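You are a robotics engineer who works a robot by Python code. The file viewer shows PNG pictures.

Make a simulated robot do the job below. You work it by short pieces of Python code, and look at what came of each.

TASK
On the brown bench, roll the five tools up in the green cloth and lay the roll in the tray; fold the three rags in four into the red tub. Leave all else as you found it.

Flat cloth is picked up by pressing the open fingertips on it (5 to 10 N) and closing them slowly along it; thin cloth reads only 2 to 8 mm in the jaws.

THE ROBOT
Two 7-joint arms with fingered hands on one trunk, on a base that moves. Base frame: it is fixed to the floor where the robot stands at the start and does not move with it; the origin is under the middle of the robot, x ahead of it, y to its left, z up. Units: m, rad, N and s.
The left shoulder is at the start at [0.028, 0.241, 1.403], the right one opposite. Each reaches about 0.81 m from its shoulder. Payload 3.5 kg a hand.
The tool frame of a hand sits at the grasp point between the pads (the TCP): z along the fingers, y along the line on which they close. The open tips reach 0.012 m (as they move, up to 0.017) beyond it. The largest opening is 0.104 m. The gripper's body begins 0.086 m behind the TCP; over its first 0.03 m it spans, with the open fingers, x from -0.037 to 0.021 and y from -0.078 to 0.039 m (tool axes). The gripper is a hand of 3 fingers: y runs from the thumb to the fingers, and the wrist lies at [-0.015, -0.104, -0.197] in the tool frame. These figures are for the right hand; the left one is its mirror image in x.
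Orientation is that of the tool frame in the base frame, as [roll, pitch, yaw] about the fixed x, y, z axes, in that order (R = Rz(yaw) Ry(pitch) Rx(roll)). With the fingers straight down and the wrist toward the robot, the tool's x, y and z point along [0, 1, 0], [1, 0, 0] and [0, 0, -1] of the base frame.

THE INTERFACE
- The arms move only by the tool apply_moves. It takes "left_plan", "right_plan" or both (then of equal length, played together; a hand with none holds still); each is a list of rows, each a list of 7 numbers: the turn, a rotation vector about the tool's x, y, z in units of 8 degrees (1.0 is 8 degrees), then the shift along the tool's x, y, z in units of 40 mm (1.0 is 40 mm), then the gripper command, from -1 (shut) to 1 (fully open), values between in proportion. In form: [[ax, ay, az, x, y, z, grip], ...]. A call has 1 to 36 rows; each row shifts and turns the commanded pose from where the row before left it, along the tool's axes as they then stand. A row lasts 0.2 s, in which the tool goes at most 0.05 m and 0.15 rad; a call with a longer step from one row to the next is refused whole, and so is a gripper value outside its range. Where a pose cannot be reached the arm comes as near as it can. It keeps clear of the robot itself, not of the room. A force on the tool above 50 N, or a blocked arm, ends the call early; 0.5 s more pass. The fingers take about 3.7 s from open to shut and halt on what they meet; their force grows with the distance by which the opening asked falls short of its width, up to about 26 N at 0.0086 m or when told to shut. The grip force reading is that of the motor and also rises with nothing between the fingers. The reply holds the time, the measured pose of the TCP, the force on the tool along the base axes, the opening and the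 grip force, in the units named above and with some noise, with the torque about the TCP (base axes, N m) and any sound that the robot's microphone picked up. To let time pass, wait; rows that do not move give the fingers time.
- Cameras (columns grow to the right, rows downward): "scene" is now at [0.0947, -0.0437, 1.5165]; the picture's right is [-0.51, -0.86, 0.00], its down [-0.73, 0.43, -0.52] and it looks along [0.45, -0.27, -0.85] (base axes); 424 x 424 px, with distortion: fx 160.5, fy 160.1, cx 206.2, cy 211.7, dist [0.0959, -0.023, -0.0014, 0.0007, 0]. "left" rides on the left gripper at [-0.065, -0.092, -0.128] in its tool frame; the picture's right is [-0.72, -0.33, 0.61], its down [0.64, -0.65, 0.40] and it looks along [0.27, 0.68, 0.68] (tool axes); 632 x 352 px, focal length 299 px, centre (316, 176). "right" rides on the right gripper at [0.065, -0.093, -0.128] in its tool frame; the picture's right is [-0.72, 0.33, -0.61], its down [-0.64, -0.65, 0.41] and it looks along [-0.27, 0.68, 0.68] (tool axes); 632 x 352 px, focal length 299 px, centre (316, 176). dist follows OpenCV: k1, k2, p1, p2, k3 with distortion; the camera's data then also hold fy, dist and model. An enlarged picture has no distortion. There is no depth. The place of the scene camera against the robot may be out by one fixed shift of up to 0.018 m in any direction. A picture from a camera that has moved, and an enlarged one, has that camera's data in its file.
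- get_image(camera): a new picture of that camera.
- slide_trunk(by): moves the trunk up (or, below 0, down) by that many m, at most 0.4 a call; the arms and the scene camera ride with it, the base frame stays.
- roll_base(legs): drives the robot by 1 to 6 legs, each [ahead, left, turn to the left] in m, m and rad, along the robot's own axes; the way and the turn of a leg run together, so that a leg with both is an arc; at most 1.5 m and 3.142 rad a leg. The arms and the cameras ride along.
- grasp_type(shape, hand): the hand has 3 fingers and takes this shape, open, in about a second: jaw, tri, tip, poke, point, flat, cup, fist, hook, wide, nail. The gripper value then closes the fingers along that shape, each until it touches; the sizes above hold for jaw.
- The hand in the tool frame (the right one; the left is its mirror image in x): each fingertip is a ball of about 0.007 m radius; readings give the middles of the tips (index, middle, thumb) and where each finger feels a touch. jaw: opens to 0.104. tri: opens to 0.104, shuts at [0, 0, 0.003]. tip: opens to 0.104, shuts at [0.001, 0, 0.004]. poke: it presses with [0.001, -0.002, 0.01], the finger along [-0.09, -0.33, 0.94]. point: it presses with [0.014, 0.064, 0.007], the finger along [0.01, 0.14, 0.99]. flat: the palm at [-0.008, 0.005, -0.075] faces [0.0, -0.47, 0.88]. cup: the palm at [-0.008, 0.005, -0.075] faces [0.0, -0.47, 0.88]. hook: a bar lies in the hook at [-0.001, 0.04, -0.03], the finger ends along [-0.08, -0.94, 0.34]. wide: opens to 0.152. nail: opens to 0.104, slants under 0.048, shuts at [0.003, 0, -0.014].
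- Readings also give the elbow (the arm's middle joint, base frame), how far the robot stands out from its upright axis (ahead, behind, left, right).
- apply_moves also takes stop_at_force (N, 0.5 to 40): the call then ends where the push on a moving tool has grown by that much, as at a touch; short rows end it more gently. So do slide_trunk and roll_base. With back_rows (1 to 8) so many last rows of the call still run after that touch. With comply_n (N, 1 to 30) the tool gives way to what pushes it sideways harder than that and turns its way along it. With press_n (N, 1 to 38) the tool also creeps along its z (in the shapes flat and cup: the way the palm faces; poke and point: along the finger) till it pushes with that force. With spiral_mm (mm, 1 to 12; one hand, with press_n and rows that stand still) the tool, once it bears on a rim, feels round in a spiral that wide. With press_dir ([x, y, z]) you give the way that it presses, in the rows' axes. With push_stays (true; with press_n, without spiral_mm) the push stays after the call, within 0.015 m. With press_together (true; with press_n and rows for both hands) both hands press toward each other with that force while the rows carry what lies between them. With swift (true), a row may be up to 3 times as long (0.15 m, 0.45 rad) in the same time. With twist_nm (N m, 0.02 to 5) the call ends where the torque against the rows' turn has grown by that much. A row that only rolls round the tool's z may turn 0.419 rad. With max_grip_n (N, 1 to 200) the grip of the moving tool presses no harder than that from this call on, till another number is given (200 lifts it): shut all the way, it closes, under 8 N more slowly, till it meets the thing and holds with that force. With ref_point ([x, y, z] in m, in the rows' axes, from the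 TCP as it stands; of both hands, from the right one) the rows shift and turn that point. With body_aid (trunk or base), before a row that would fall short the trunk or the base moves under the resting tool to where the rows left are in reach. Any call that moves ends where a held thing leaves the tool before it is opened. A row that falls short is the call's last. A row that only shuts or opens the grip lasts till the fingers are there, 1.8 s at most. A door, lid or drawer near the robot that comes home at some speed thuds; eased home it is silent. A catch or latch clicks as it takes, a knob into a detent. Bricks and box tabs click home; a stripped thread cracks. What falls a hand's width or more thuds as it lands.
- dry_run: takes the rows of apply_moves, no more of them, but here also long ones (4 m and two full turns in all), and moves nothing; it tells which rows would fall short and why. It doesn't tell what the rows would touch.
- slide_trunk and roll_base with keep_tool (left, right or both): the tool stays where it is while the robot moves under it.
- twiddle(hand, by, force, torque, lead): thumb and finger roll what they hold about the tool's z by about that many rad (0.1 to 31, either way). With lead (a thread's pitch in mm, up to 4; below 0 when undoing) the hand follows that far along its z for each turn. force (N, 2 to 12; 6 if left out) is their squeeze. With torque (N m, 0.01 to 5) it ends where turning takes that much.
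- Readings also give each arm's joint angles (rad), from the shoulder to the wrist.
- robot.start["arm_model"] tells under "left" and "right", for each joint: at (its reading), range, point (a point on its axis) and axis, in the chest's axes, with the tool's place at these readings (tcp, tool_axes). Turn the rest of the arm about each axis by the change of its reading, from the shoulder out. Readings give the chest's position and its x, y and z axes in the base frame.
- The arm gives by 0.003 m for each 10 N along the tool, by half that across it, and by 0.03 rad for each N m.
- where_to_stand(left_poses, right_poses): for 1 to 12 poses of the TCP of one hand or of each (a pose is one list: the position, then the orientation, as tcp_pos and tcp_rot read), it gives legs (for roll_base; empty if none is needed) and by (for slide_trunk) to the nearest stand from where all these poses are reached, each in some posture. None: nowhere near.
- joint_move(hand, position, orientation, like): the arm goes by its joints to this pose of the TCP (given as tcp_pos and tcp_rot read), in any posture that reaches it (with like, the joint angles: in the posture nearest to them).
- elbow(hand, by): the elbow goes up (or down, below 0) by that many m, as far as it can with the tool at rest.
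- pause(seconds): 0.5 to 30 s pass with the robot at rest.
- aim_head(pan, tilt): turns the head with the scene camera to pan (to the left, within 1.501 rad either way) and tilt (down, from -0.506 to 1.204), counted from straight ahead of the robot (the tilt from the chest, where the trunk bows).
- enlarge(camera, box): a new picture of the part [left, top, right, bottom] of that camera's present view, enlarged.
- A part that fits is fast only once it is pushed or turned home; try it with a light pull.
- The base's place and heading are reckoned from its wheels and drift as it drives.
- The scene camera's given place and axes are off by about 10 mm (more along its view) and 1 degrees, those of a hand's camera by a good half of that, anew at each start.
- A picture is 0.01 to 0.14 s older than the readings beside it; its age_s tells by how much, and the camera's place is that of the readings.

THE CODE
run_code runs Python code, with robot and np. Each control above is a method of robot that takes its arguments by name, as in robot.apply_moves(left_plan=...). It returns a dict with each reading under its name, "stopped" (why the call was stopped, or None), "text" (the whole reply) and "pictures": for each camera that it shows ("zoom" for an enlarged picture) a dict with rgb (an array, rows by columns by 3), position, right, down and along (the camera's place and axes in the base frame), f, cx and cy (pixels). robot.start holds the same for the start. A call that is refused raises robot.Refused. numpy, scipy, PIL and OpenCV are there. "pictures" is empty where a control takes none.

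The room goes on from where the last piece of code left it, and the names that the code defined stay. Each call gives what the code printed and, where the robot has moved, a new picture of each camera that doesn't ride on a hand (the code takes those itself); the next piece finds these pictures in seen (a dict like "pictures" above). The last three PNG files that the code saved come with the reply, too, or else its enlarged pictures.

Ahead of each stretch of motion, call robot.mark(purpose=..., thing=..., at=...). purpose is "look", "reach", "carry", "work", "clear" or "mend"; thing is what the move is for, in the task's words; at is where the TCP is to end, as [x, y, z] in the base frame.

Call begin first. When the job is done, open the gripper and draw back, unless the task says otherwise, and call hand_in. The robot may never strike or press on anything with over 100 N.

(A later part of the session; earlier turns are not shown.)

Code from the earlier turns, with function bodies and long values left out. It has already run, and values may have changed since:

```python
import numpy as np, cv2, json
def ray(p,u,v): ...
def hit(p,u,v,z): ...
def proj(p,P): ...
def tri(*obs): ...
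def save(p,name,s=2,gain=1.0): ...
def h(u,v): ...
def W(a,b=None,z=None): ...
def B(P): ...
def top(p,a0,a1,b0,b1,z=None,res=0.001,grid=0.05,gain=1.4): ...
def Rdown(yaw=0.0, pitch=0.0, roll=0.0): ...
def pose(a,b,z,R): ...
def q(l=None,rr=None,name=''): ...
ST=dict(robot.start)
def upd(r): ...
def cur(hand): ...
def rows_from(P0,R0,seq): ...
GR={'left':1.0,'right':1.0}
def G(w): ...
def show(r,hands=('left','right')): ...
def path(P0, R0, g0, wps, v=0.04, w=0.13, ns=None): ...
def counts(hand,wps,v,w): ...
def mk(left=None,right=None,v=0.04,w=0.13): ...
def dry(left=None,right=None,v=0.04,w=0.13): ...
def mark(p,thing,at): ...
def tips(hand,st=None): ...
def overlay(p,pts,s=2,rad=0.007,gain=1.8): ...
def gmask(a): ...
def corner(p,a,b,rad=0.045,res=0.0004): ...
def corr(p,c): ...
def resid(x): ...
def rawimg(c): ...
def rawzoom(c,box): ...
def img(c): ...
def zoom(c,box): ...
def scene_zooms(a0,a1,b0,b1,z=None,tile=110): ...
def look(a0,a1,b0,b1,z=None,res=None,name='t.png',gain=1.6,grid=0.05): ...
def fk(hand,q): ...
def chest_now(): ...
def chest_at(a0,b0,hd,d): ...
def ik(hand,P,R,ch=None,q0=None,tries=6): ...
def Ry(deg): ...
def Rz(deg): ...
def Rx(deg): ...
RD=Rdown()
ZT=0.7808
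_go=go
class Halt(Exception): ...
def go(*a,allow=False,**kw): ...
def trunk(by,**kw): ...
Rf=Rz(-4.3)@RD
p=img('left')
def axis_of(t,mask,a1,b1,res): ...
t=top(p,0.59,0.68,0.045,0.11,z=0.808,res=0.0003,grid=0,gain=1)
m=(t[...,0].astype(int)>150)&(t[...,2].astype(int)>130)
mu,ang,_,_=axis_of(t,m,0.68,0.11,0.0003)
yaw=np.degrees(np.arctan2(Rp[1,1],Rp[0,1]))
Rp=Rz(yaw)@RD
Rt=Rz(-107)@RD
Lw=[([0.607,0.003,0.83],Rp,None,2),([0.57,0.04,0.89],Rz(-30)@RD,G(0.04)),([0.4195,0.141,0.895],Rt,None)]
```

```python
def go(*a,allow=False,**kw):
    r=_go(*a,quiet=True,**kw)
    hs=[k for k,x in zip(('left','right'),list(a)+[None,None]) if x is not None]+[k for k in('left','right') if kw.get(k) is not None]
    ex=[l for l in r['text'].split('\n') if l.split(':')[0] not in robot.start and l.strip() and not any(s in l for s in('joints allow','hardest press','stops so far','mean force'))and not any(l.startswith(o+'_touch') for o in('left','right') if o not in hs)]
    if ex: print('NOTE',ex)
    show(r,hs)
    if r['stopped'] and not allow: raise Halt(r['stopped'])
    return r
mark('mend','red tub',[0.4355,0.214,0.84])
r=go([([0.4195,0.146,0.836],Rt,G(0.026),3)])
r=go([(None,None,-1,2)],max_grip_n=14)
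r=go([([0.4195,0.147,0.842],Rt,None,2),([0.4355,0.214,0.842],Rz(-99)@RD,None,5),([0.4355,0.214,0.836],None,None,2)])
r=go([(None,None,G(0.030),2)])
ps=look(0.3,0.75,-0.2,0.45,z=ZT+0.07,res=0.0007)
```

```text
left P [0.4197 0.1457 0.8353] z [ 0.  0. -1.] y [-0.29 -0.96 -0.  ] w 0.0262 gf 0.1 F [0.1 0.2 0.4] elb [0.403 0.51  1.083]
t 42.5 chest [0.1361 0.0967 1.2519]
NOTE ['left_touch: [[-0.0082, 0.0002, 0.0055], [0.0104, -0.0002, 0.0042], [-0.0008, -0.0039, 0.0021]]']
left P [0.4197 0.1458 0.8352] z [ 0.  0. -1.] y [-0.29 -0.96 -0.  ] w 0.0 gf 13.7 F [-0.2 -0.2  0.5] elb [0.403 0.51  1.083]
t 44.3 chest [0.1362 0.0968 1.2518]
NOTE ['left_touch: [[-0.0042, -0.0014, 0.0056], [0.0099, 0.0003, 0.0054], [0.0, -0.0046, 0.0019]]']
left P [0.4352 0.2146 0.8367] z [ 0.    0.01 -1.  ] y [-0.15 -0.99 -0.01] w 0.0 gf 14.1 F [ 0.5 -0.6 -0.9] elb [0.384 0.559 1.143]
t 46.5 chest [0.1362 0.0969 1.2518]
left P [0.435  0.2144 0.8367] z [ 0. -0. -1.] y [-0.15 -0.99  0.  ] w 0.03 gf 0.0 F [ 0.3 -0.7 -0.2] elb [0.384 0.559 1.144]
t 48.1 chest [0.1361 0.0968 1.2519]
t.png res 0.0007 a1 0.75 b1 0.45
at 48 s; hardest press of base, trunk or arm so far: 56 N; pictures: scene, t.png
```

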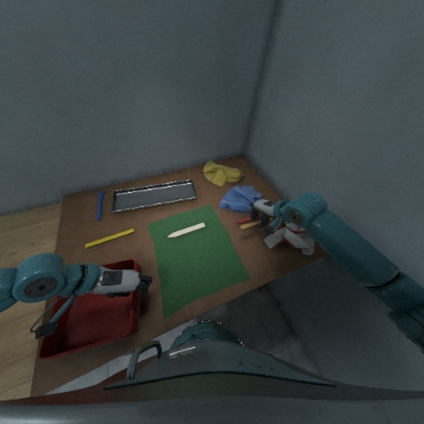

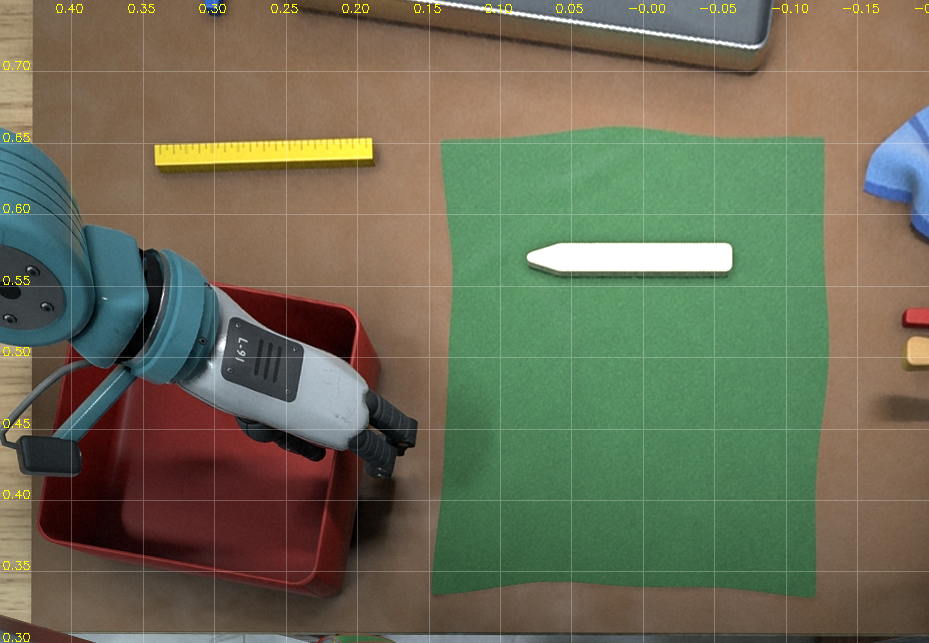

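```python
Rr=Rz(1.2)@RD
Lw=[([0.435,0.2144,0.885],None,None,2),([0.60,0.27,0.90],Rz(-15)@RD,G(0.034)),([0.6855,0.289,0.85],Rr,None),([0.6855,0.289,0.803],Rr,None,2),([0.6855,0.289,0.7932],Rr,None,2)]
Rw=[([0.52,-0.20,0.853],RD,None),([0.58,0.0,0.85],RD,None),([0.5855,0.0165,0.825],RD,None),([0.5855,0.0165,0.81],RD,None),([0.5855,0.0165,0.803],RD,None)]
if dry(Lw,Rw):
    mark('carry','wooden tool',[0.5855,0.0165,0.803])
    r=go(Lw,Rw)
    save(np.vstack([img('left')['rgb'],img('right')['rgb']]),'z1.png',2,1.2)
```

```text
n 21 every row is in reach
NOTE ['right_touch: [[0.0062, 0.0072, 0.0046], [-0.0107, 0.0068, 0.0044], [-0.0008, -0.0105, 0.0034]]']
left P [0.6857 0.2888 0.7933] z [-0.  0. -1.] y [ 1.    0.02 -0.  ] w 0.0342 gf 0.1 F [0.8 0.1 0.5] elb [0.399 0.498 1.068]
right P [0.5854 0.0168 0.8032] z [-0. -0. -1.] y [ 1. -0. -0.] w 0.0118 gf 11.8 F [-0.9 -0.1  0.2] elb [ 0.264 -0.172  1.023]
t 52.8 chest [0.1361 0.0968 1.2518]
at 53 s; hardest press of base, trunk or arm so far: 56 N; pictures: scene, z1.png
```

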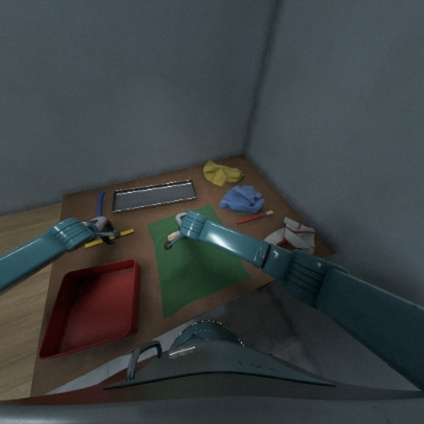

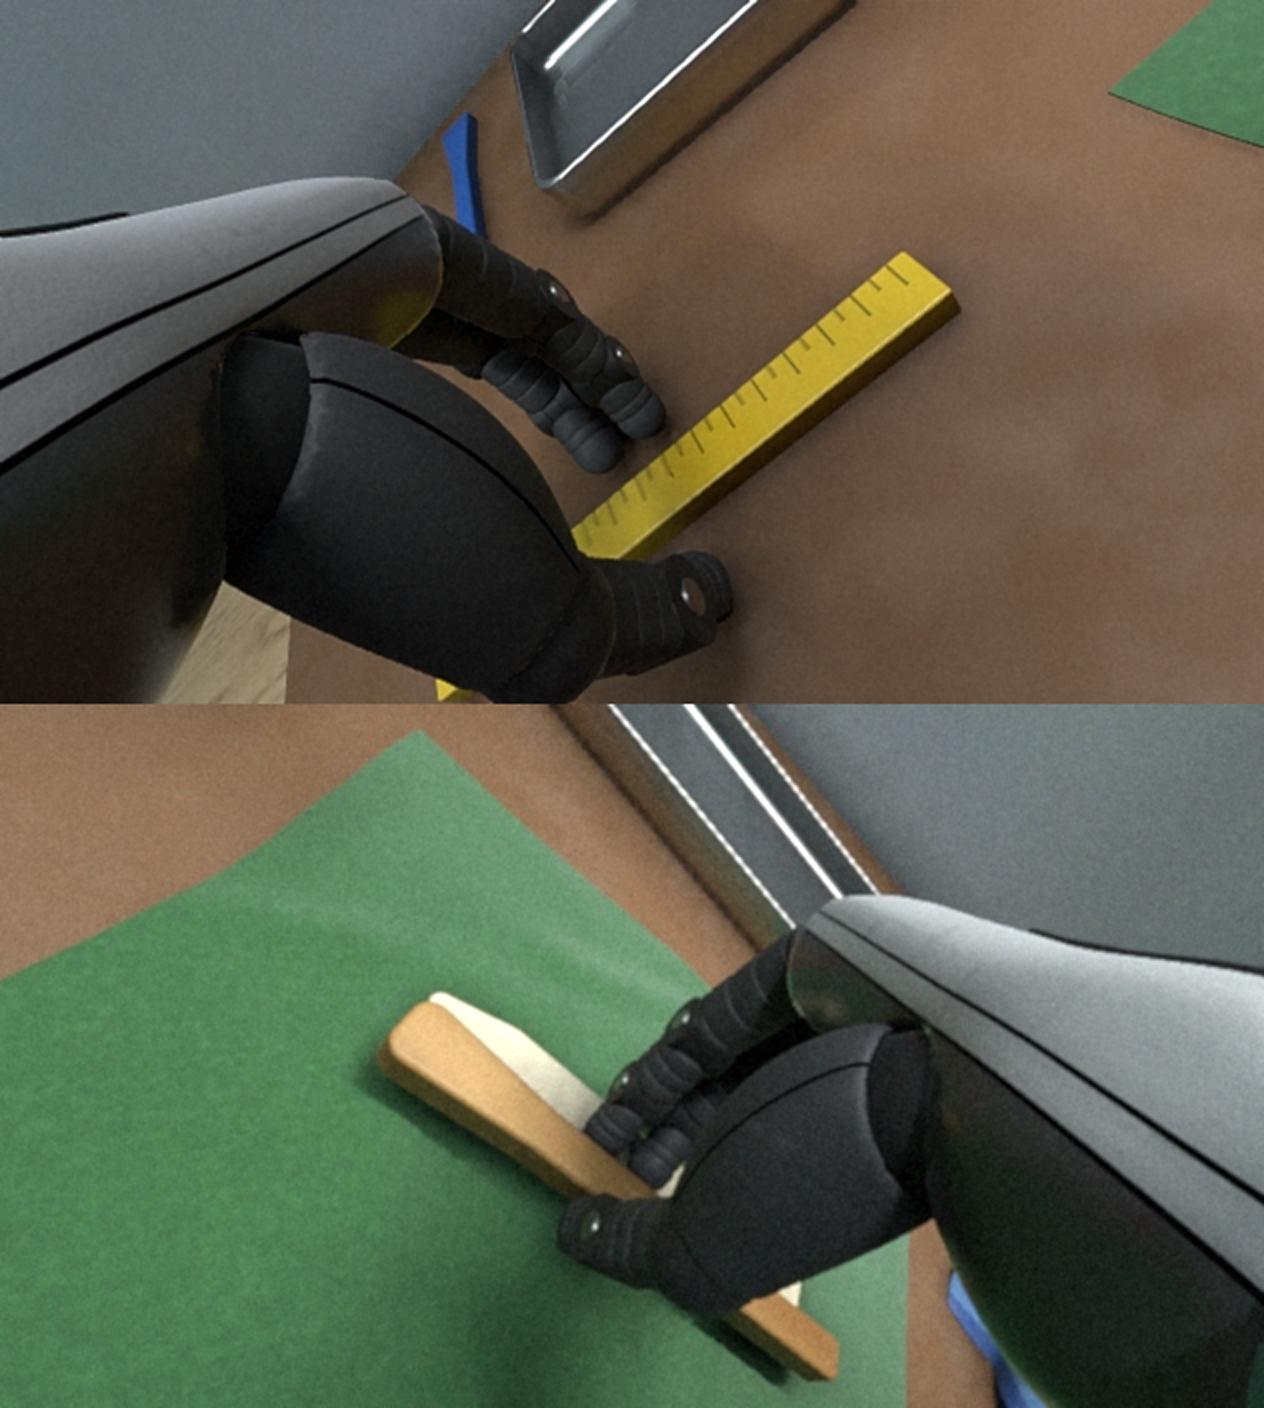

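```python
mark('reach','ruler',[0.6855,0.289,0.7932])
r=go([(None,None,-1,3)],[(None,None,G(0.022),3)],max_grip_n=8)
if not (ST['left_gripper_width']>0.008 and ST['left_grasp_force']>4): raise Halt('no hold')
Rb=Rz(0.5)@RD
Lw=[([0.6855,0.289,0.812],Rr,None,2),([0.67,0.25,0.845],RD,None),([0.615,0.07,0.845],RD,None),([0.608,0.003,0.83],RD,None),([0.608,0.003,0.818],RD,None)]
Rw=[([0.5855,0.0165,0.83],RD,None,2),([0.575,-0.05,0.86],RD,G(0.026)),([0.553,-0.25,0.85],Rb,None),([0.553,-0.265,0.82],Rb,None),([0.553,-0.265,0.803],Rb,None)]
if dry(Lw,Rw):
    mark('carry','ruler',[0.608,0.003,0.809])
    r=go(Lw,Rw)
    pl,pr=img('left'),img('right')
    save(np.vstack([pl['rgb'],pr['rgb']]),'z1.png',2,1.2)
    save(top(pl,0.55,0.65,-0.12,0.1,z=ZT+0.012,res=0.0003,gain=1),'tl.png',1)
```

```text
NOTE ['left_touch: [[-0.0063, 0.0083, 0.0056], [0.0111, 0.0072, 0.0035], [0.0003, -0.0083, 0.0042]]']
left P [0.6857 0.2887 0.7933] z [-0.  0. -1.] y [ 1.    0.02 -0.  ] w 0.011 gf 7.9 F [ 0.1 -0.2  2.8] elb [0.399 0.498 1.068]
right P [0.5853 0.0167 0.8031] z [-0. -0. -1.] y [ 1. -0. -0.] w 0.0217 gf 0.0 F [-0.6  0.3  0.7] elb [ 0.264 -0.172  1.023]
t 54.8 chest [0.1359 0.0967 1.2518]
n 13 every row is in reach
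NOTE ['left_touch: [[-0.0057, 0.0084, 0.0033], [0.0107, 0.0068, 0.0041], [0.0008, -0.0086, 0.0034]]']
left P [0.6066 0.0039 0.8171] z [ 0.  0. -1.] y [1. 0. 0.] w 0.0106 gf 8.3 F [ 0.1 -0.2  0.1] elb [0.422 0.287 1.006]
right P [ 0.5526 -0.2647  0.802 ] z [-0. -0. -1.] y [ 1.    0.01 -0.  ] w 0.0247 gf 0.1 F [-0.7  0.  -0.3] elb [ 0.179 -0.335  1.052]
t 57.9 chest [0.1362 0.0966 1.2514]
at 58 s; hardest press of base, trunk or arm so far: 56 N; pictures: scene, z1.png, tl.png
```

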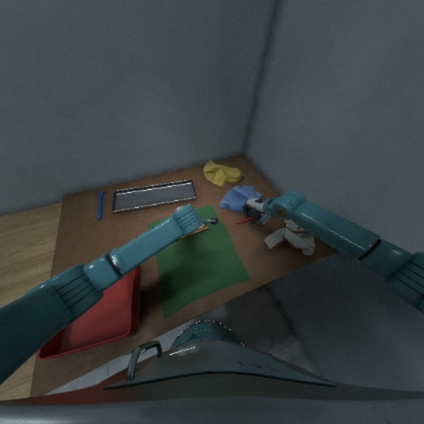

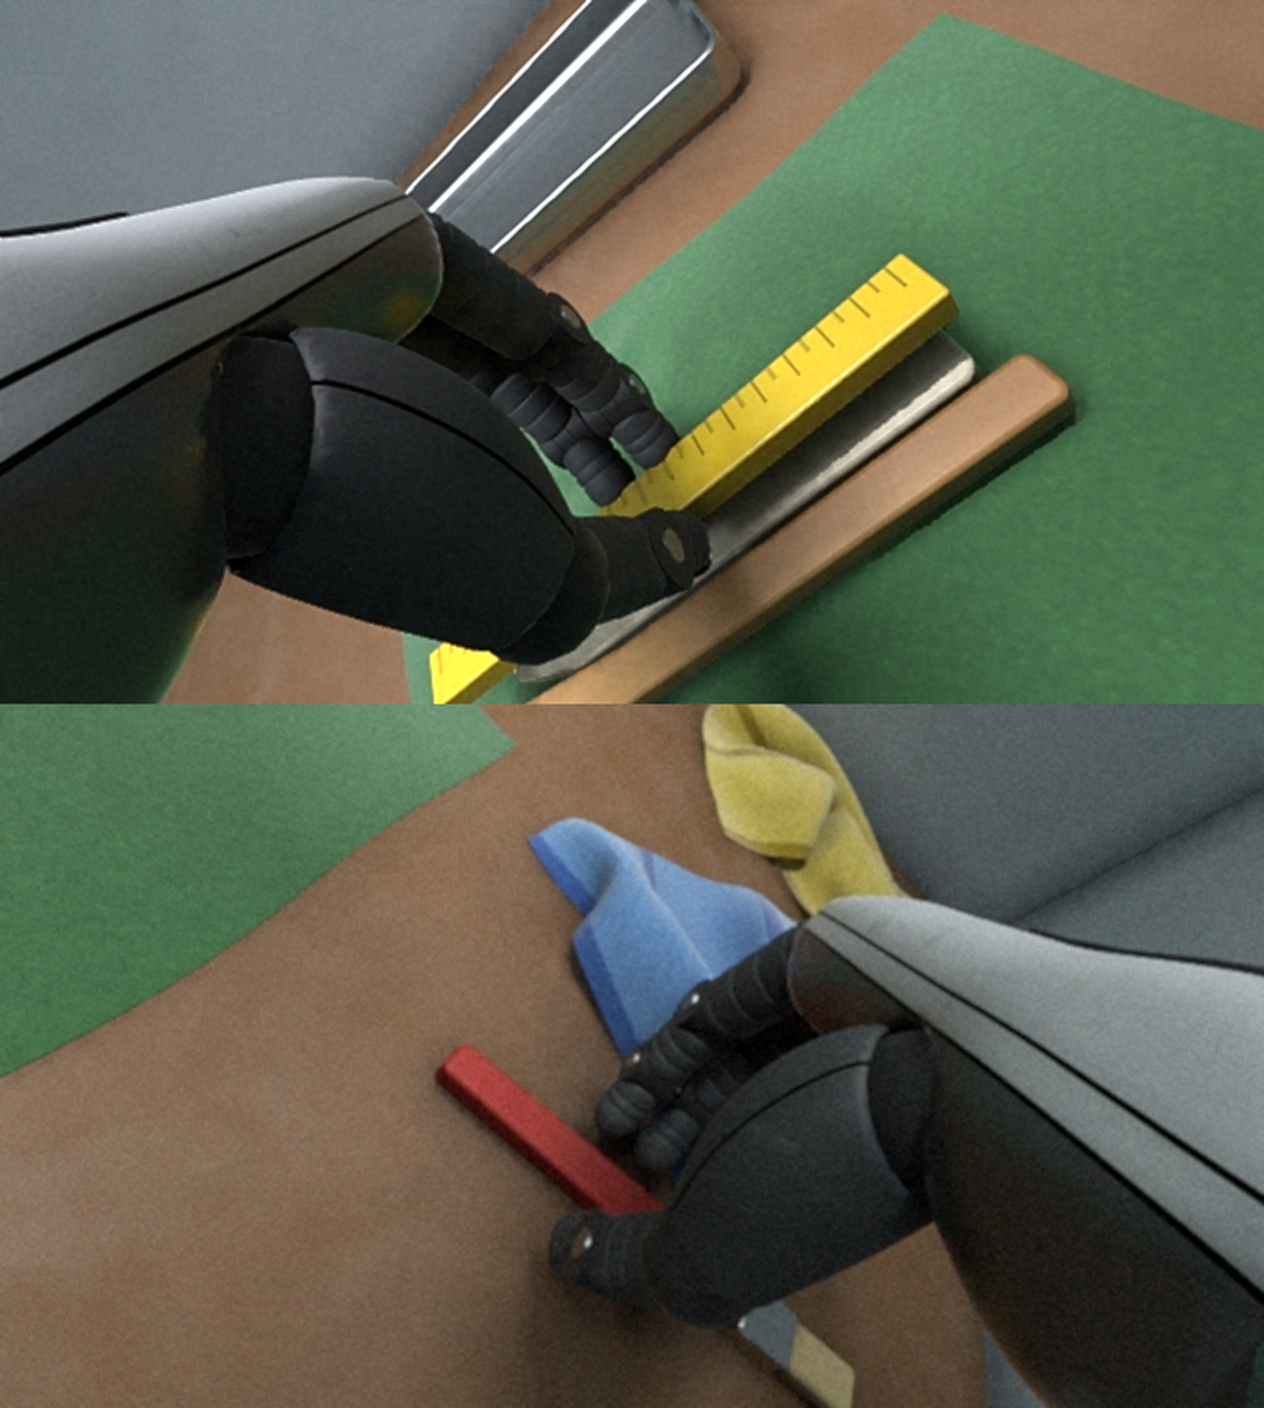

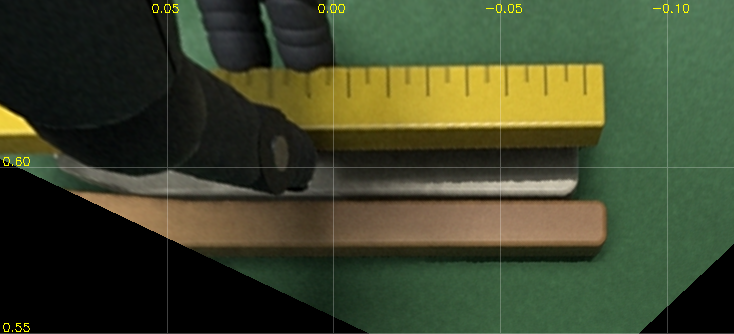

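```python
mark('carry','ruler',[0.605,0.003,0.8085])
r=go([([0.605,0.003,0.8085],RD,None,2)],[([0.553,-0.265,0.7935],Rb,None,2)])
mark('reach','brush',[0.553,-0.265,0.7935])
r=go([(None,None,G(0.020),3)],[(None,None,-1,3)],max_grip_n=10)
if not (ST['right_gripper_width']>0.006 and ST['right_grasp_force']>4): raise Halt('no hold')
mark('carry','brush',[0.585,0.03,0.815])
r=go([([0.605,0.003,0.835],RD,None,2),([0.62,0.05,0.87],Rz(-12)@RD,None)],[([0.552,-0.265,0.81],Rb,None,2),([0.552,-0.24,0.84],Rb,None)])
pl,pr=img('left'),img('right')
save(np.vstack([pl['rgb'],pr['rgb']]),'z1.png',2,1.2)
save(zoom('scene',[215,185,285,245]),'z2.png',2,1.6)
Rbl=Rz(-5.5)@Ry(-30)@Rz(-90)@RD
for d in(0.15,0.22,0.28,0.32):
    ch=chest_at(0.1047,0.108,-0.377,d); print(d,ch[0],ik('left',[0.88,0.323,ZT+0.012],Rbl,ch))
```

```text
NOTE ['left_touch: [[-0.0059, 0.0088, 0.0039], [0.011, 0.0065, 0.004], [0.0003, -0.0083, 0.003]]']
left P [0.6054 0.0022 0.8079] z [ 0.  0. -1.] y [1. 0. 0.] w 0.0106 gf 7.9 F [ 0.2 -0.4 -0.3] elb [0.418 0.284 1.004]
right P [ 0.5537 -0.2656  0.7935] z [ 0.    0.01 -1.  ] y [1.   0.01 0.  ] w 0.0247 gf 0.0 F [-0.5  0.2  1.3] elb [ 0.18  -0.332  1.05 ]
t 58.7 chest [0.1363 0.0967 1.2514]
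NOTE ['right_touch: [[0.0065, 0.0081, 0.0045], [-0.0099, 0.0069, 0.0037], [-0.0003, -0.0078, 0.003]]']
left P [0.6055 0.0024 0.8082] z [ 0.  0. -1.] y [1. 0. 0.] w 0.0175 gf 0.2 F [ 0.4 -0.2  0. ] elb [0.419 0.286 1.004]
right P [ 0.5536 -0.2653  0.7937] z [ 0.    0.01 -1.  ] y [1.   0.01 0.  ] w 0.0095 gf 10.1 F [-0.4  0.5  1.1] elb [ 0.18  -0.332  1.05 ]
t 60.4 chest [0.1362 0.0968 1.2514]
NOTE ['right_touch: [[0.0058, 0.0078, 0.0034], [-0.0094, 0.0076, 0.0038], [-0.0001, -0.0068, 0.003]]']
left P [0.6199 0.0504 0.8701] z [ 0.  0. -1.] y [ 0.98 -0.22 -0.  ] w 0.0175 gf 0.1 F [-0.2 -0.1  0.2] elb [0.442 0.353 1.026]
right P [ 0.5519 -0.2395  0.8399] z [-0. -0. -1.] y [ 1.    0.01 -0.  ] w 0.0099 gf 10.3 F [-0.3 -0.1 -1. ] elb [ 0.181 -0.337  1.057]
t 61.7 chest [0.136  0.0966 1.2524]
0.15 [0.1434 0.0927 1.2533] (np.float64(0.0436), array([ 1.15,  0.61, -1.7 ,  0.2 , -0.24,  0.89,  0.64]), array([0.515, 0.366, 1.114]), array([0.781, 0.386, 0.95 ]))
0.22 [0.1578 0.087  1.1833] (np.float64(0.0094), array([ 1.23,  0.65, -0.96,  0.2 ,  2.08, -1.07, -2.34]), array([0.54 , 0.37 , 1.073]), array([0.814, 0.397, 0.936]))
0.28 [0.17   0.0821 1.1233] (np.float64(0.0001), array([ 1.06,  0.76, -0.35,  0.69,  1.5 , -1.22, -1.99]), array([0.527, 0.415, 0.994]), array([0.824, 0.4  , 0.933]))
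0.32 [0.1781 0.0789 1.0833] (np.float64(0.0), array([ 1.04,  0.8 , -0.25,  0.88,  1.43, -1.31, -1.85]), array([0.526, 0.428, 0.952]), array([0.824, 0.4  , 0.933]))
at 62 s; hardest press of base, trunk or arm so far: 56 N; pictures: scene, z1.png, z2.png
```

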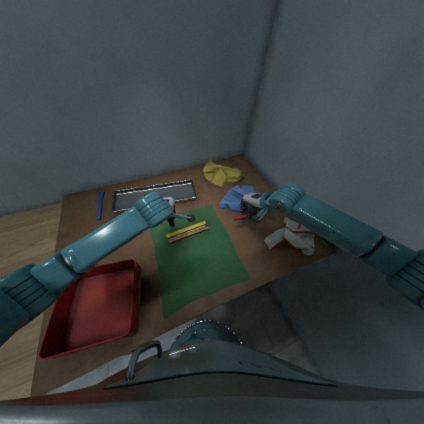

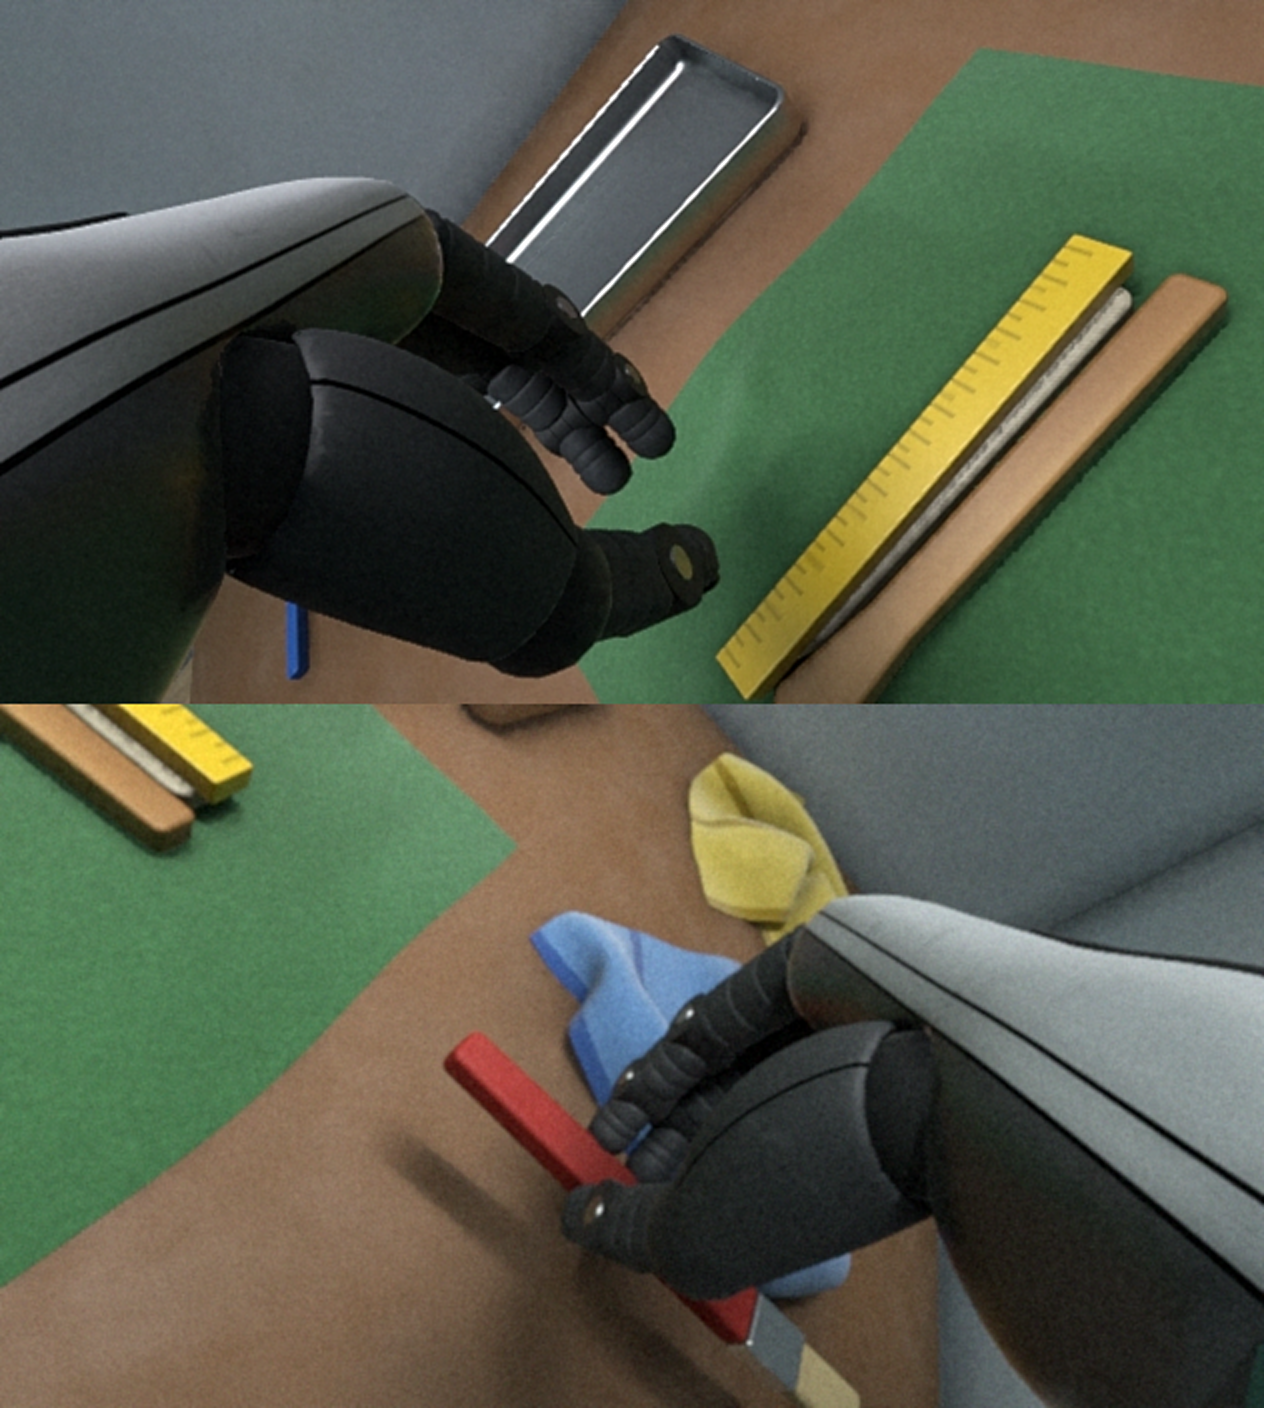

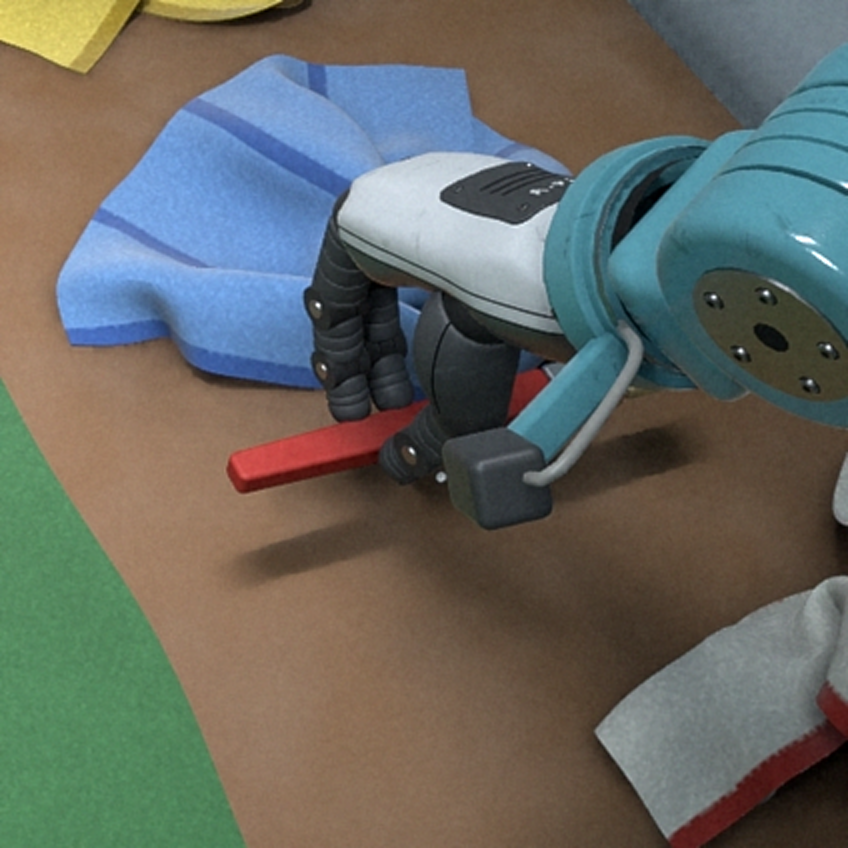

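```python
mark('reach','blue tool',[0.88,0.323,0.795])
r=upd(robot.grasp_type(shape='tip',hand='left')); GR['left']=1.0; print(r['left_fingertips'],r['left_tcp_pos'])
Lw=[([0.70,0.20,0.93],Rz(-5.5)@Ry(-15)@Rz(-50)@RD,G(0.030)),([0.80,0.32,0.975],Rbl,None),([0.83,0.326,0.975],Rbl,None),([0.84,0.326,0.97],Rbl,None)]
Rw=[([0.565,-0.12,0.85],RD,None),([0.586,0.03,0.84],RD,None),([0.586,0.035,0.822],RD,None,1),([0.586,0.035,0.8135],RD,None,1)]
if dry(Lw,Rw):
    mark('carry','brush',[0.586,0.035,0.8135])
    r=go(Lw,Rw); print(r['left_fingertips'])
    pl,pr=img('left'),img('right')
    save(np.vstack([pl['rgb'],pr['rgb']]),'z1.png',2,1.2)
    save(top(pr,0.55,0.65,-0.12,0.12,z=ZT+0.02,res=0.0003,gain=1),'tr.png',1)
```

```text
[[-0.0009, 0.0562, 0.0021], [0.0097, -0.0054, -0.0451], [-0.0009, -0.0577, 0.0018]] [0.5863, -0.2079, 0.8701]
n 15 every row is in reach
NOTE ['stopped in row 7 (right hand): the held thing left the tool; the commanded pose is now the measured one']
STOPPED stopped in row 7 (right hand): the held thing left the tool; the commanded pose is now the measured one
left P [0.6899 0.1797 0.9224] z [ 0.23 -0.01 -0.97] y [ 0.63 -0.76  0.15] w 0.0338 gf 0.0 F [-0.2 -0.3 -0.2] elb [0.44  0.505 1.122]
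right P [ 0.5632 -0.1363  0.8493] z [-0. -0. -1.] y [ 1.  0. -0.] w 0.0008 gf 0.1 F [-0.8 -0.1  0.2] elb [ 0.216 -0.29   1.037]
t 64.6 chest [0.1362 0.0975 1.2515]
Traceback (most recent call last):
  File "code36", line 8, in <module>
    r=go(Lw,Rw); print(r['left_fingertips'])
  File "code32", line 8, in go
    if r['stopped'] and not allow: raise Halt(r['stopped'])
                                   ^^^^^^^^^^^^^^^^^^^^^^^^
Halt: stopped in row 7 (right hand): the held thing left the tool; the commanded pose is now the measured one
at 65 s; hardest press of base, trunk or arm so far: 56 N; pictures: scene
```

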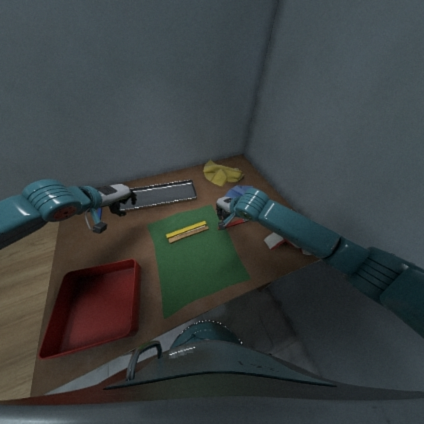

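```python
pr=img('right'); save(pr,'z1.png',2,1.2)
ps=look(0.42,0.75,-0.42,0.12,z=ZT+0.01,res=0.0005)
save(top(pr,0.42,0.75,-0.42,0.12,z=ZT+0.01,res=0.0005,gain=1),'tr.png',1)
```

```text
t.png res 0.0005 a1 0.75 b1 0.12
at 65 s; hardest press of base, trunk or arm so far: 56 N; pictures: z1.png, t.png, tr.png
```

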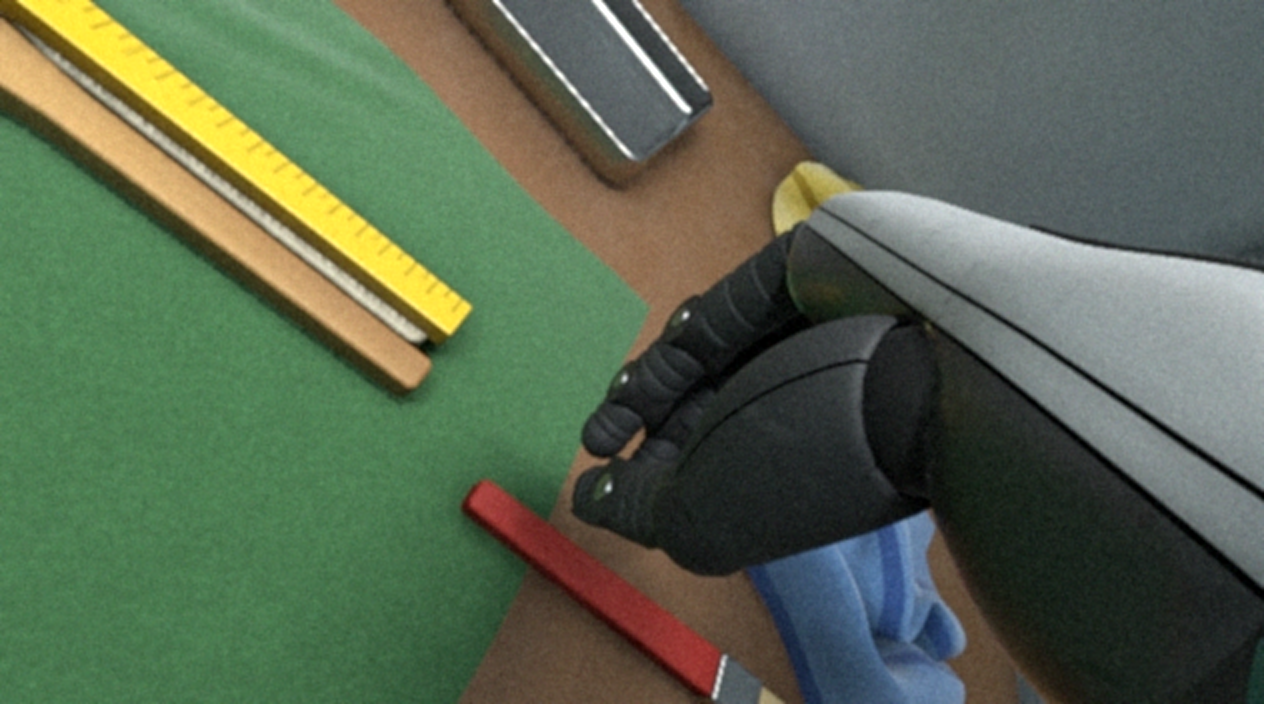

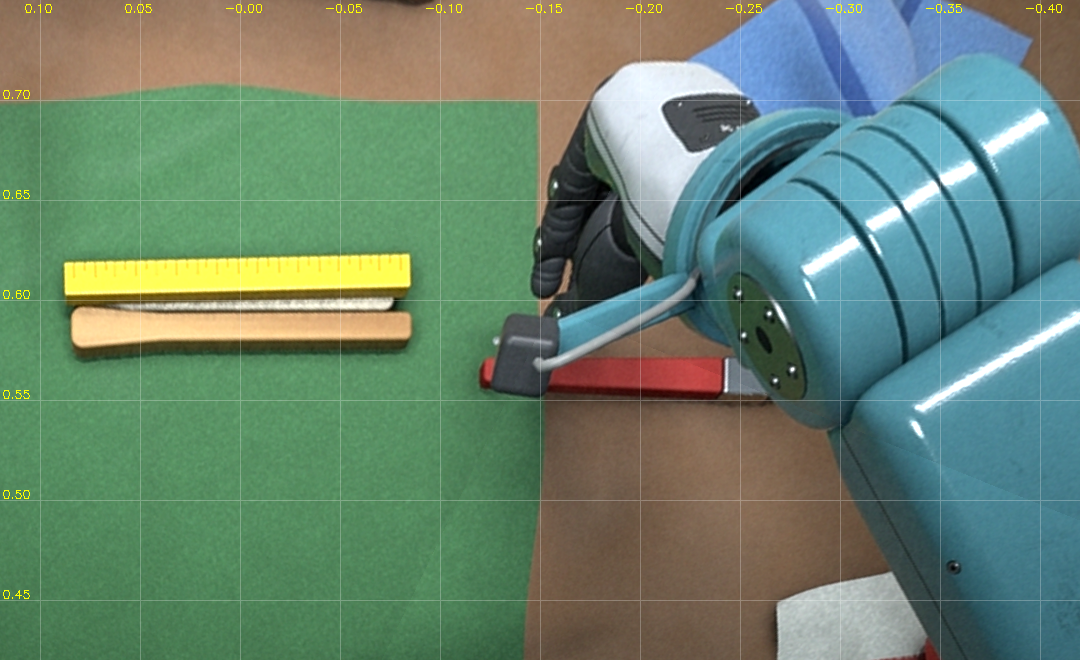

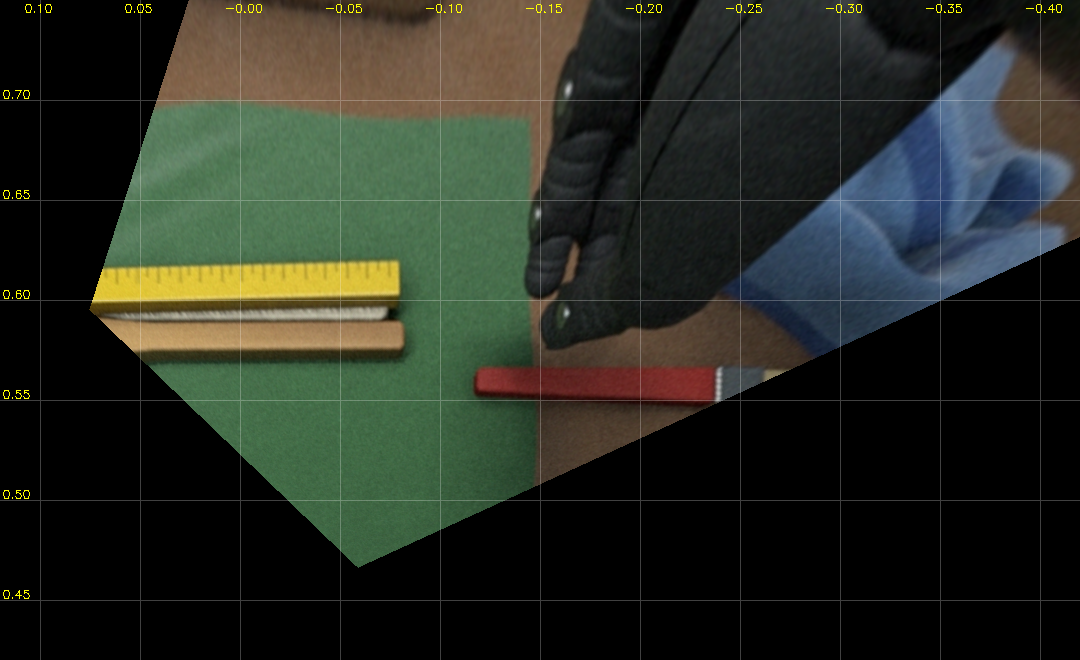

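```python
mark('mend','brush',[0.5595,-0.207,0.7925])
r=go(None,[([0.5595,-0.207,0.825],RD,G(0.030),3),([0.5595,-0.207,0.802],RD,None,2),([0.5595,-0.207,0.7935],RD,None,1)])
r=go(None,[(None,None,None,3),(None,None,-1,4)],press_n=3,max_grip_n=7)
print(ST['right_fingertips'])
if not (ST['right_gripper_width']>0.008 and ST['right_grasp_force']>4): raise Halt('no hold')
Lw=[([0.75,0.26,0.95],Rz(-5.5)@Ry(-22)@Rz(-70)@RD,G(0.030)),([0.80,0.32,0.975],Rbl,None),([0.83,0.326,0.975],Rbl,None),([0.84,0.326,0.97],Rbl,None)]
Rw=[([0.56,-0.205,0.815],RD,None,3),([0.572,-0.11,0.83],RD,None),([0.584,0.003,0.828],RD,None),([0.584,0.003,0.8135],RD,None,2)]
if dry(Lw,Rw):
    mark('carry','brush',[0.584,0.003,0.8135])
    r=go(Lw,Rw); print(r['left_fingertips'])
    pl,pr=img('left'),img('right')
    save(np.vstack([pl['rgb'],pr['rgb']]),'z1.png',2,1.2)
```

```text
right P [ 0.5595 -0.2075  0.7936] z [-0. -0. -1.] y [ 1.  0. -0.] w 0.0293 gf 0.0 F [ 0.2 -0.5  1.1] elb [ 0.192 -0.307  1.035]
t 66.2 chest [0.1362 0.0969 1.2515]
NOTE ['right_touch: [[0.006, 0.0079, 0.0038], [-0.0091, 0.0072, 0.0035], [0.0003, -0.011, 0.0046]]']
right P [ 0.5593 -0.2074  0.7928] z [-0. -0. -1.] y [ 1.  0. -0.] w 0.0114 gf 7.1 F [-0.5 -0.2  3.6] elb [ 0.193 -0.307  1.035]
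t 68.8 chest [0.1361 0.0968 1.2515]
[[0.0063, 0.0133, 0.0037], [-0.011, 0.0119, 0.004], [0.0004, -0.0139, 0.0029]]
n 12 every row is in reach
NOTE ['right_touch: [[0.0058, 0.0076, 0.004], [-0.0111, 0.006, 0.0027], [-0.0011, -0.0088, 0.0031]]']
left P [0.8402 0.3254 0.9706] z [ 0.5  -0.05 -0.87] y [-0.1 -1.   0. ] w 0.0319 gf 0.0 F [-0.   0.3  0.3] elb [0.488 0.469 1.161]
right P [0.584  0.0035 0.8131] z [-0.    0.01 -1.  ] y [ 1. -0. -0.] w 0.0118 gf 7.0 F [-0.2 -0.1  0.2] elb [ 0.257 -0.182  1.019]
t 71.7 chest [0.1362 0.0969 1.2516]
[[-0.0015, 0.0217, 0.0038], [0.0092, -0.0036, -0.0469], [0.0005, -0.0235, 0.0024]]
at 72 s; hardest press of base, trunk or arm so far: 56 N; pictures: scene, z1.png
```

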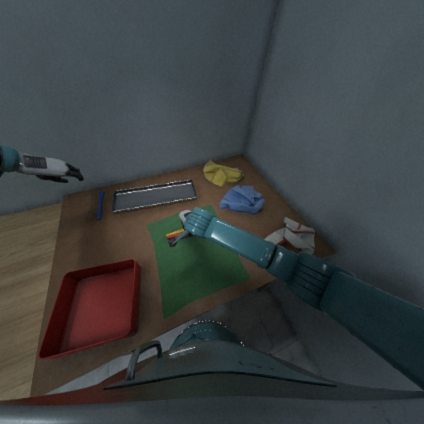

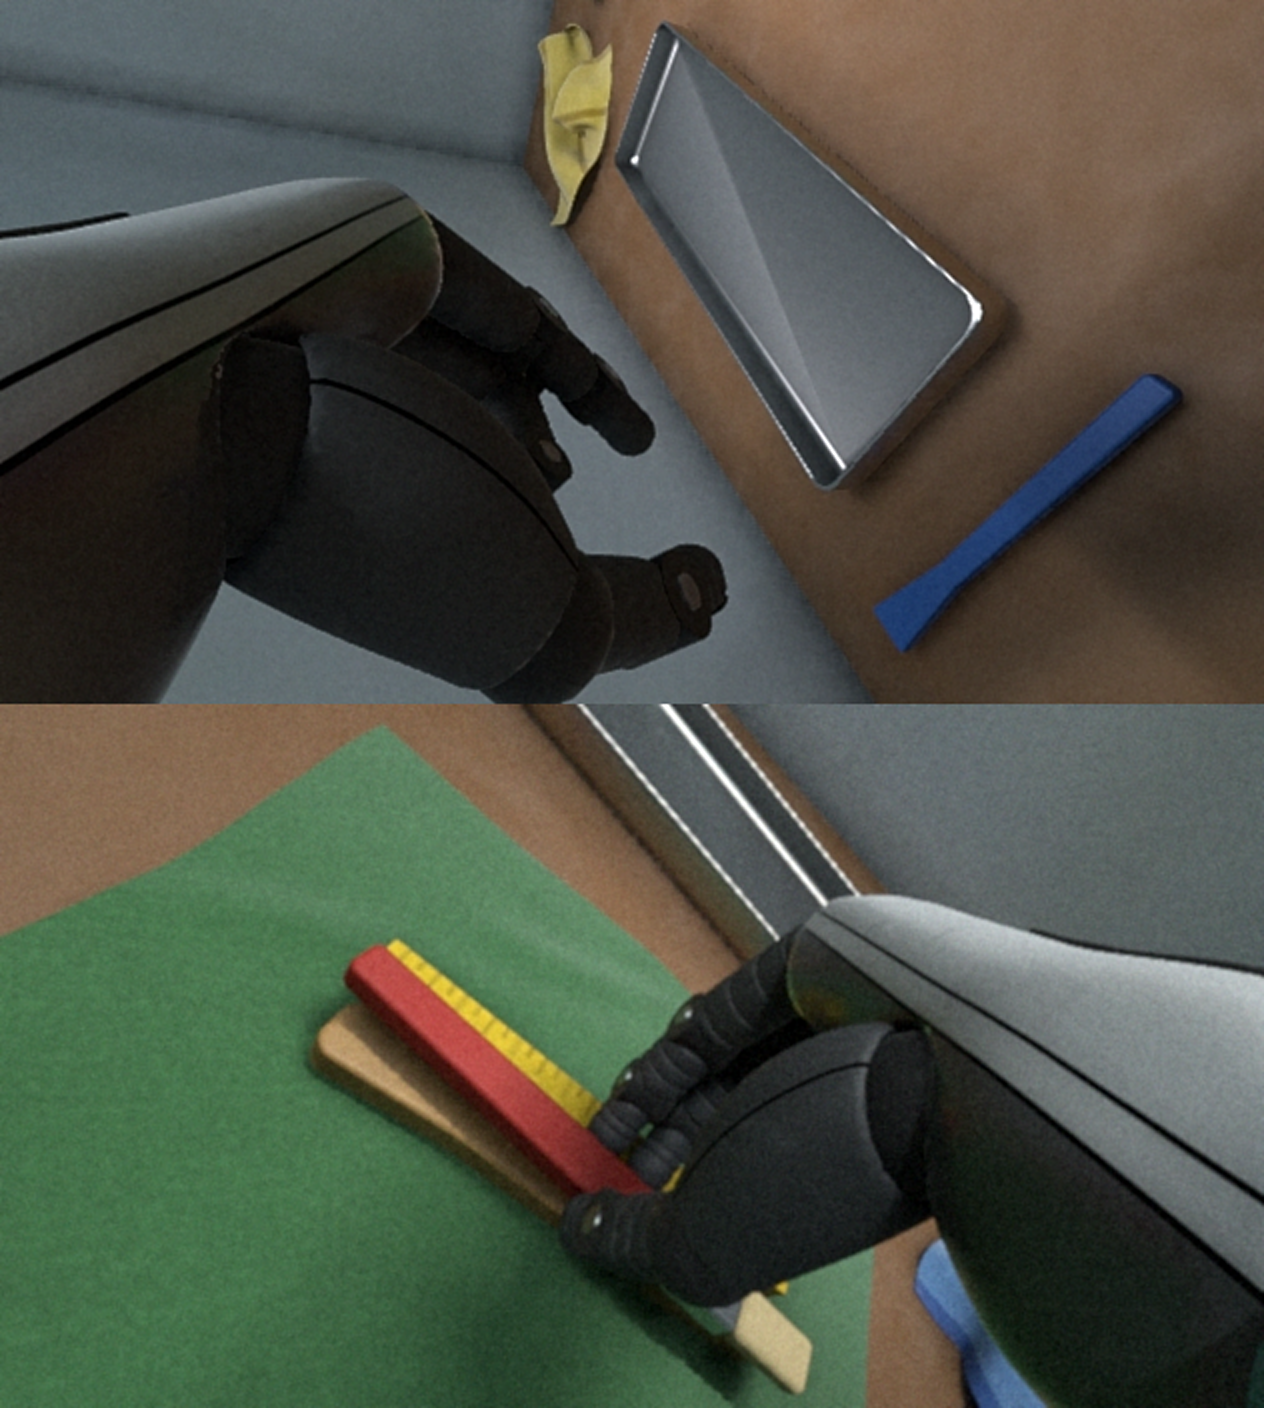

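```python
save(np.vstack([top(pr,0.555,0.635,-0.11,0.11,z=zz,res=0.00025,gain=1.2,grid=0.02) for zz in(0.8115,0.795)]),'tr.png',1)
save(top(pl,0.78,1.0,0.24,0.40,z=ZT+0.008,res=0.0003,gain=1.8,grid=0.02),'tl.png',1)
```

```text
at 72 s; hardest press of base, trunk or arm so far: 56 N; pictures: tr.png, tl.png
```

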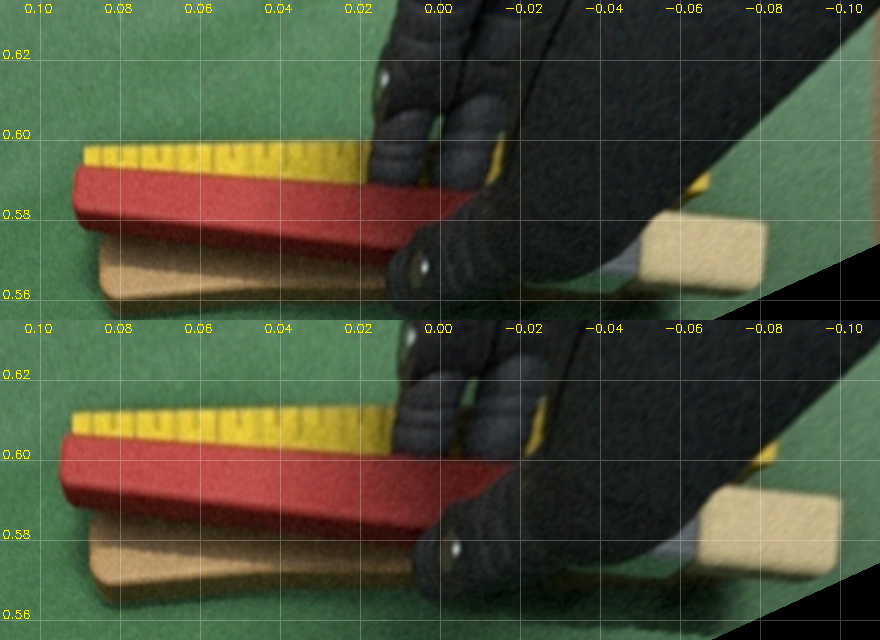

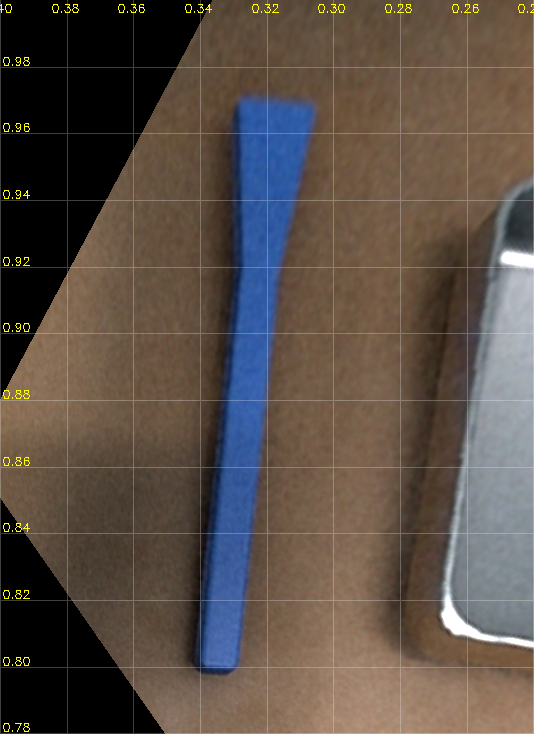

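```python
mark('carry','brush',[0.586,0.001,0.8125])
r=go(None,[([0.586,0.001,0.8125],Rz(5.5)@RD,None,2),(None,None,G(0.022),2)])
mark('clear','brush',[0.60,-0.19,0.89])
r=go(None,[([0.586,0.001,0.84],None,None,2),([0.59,-0.05,0.875],RD,G(0.05)),([0.60,-0.19,0.89],RD,None)])
ps=look(0.52,0.68,-0.13,0.13,z=ZT+0.022,res=0.0003,gain=1.2)
mark('reach','blue tool',[0.8865,0.3245,0.7925])
r=trunk(-0.135,keep_tool='right')
Lw=[([0.8865,0.3245,0.822],Rbl,G(0.026)),([0.8865,0.3245,0.80],Rbl,None,2)]
dry(Lw+[([0.8865,0.3245,0.79],Rbl,None,2)])
```

```text
right P [0.5861 0.0002 0.813 ] z [-0. -0. -1.] y [ 1.   0.1 -0. ] w 0.0224 gf 0.0 F [0.1 0.3 0.7] elb [ 0.258 -0.19   1.023]
t 73.3 chest [0.1362 0.0968 1.2516]
right P [ 0.6006 -0.1895  0.8903] z [ 0.01  0.   -1.  ] y [ 1.   -0.    0.01] w 0.049 gf 0.1 F [-0.4  0.2 -0.4] elb [ 0.232 -0.3    1.059]
t 75.4 chest [0.1362 0.0971 1.252 ]
t.png res 0.0003 a1 0.68 b1 0.13
left P [0.8404 0.325  0.8359] z [ 0.5  -0.05 -0.87] y [-0.1 -1.   0. ] w 0.0319 gf 0.1 F [-0.1  0.5  0.8] elb [0.49  0.471 0.977]
right P [ 0.6    -0.1898  0.8911] z [ 0.01  0.   -1.  ] y [ 1.   -0.    0.01] w 0.049 gf 0.0 F [ 0.   0.2 -0.3] elb [ 0.284 -0.34   0.96 ]
t 78.0 chest [0.1751 0.0815 1.1167]
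n 6 every row is in reach
at 78 s; hardest press of base, trunk or arm so far: 56 N; pictures: scene, t.png
```

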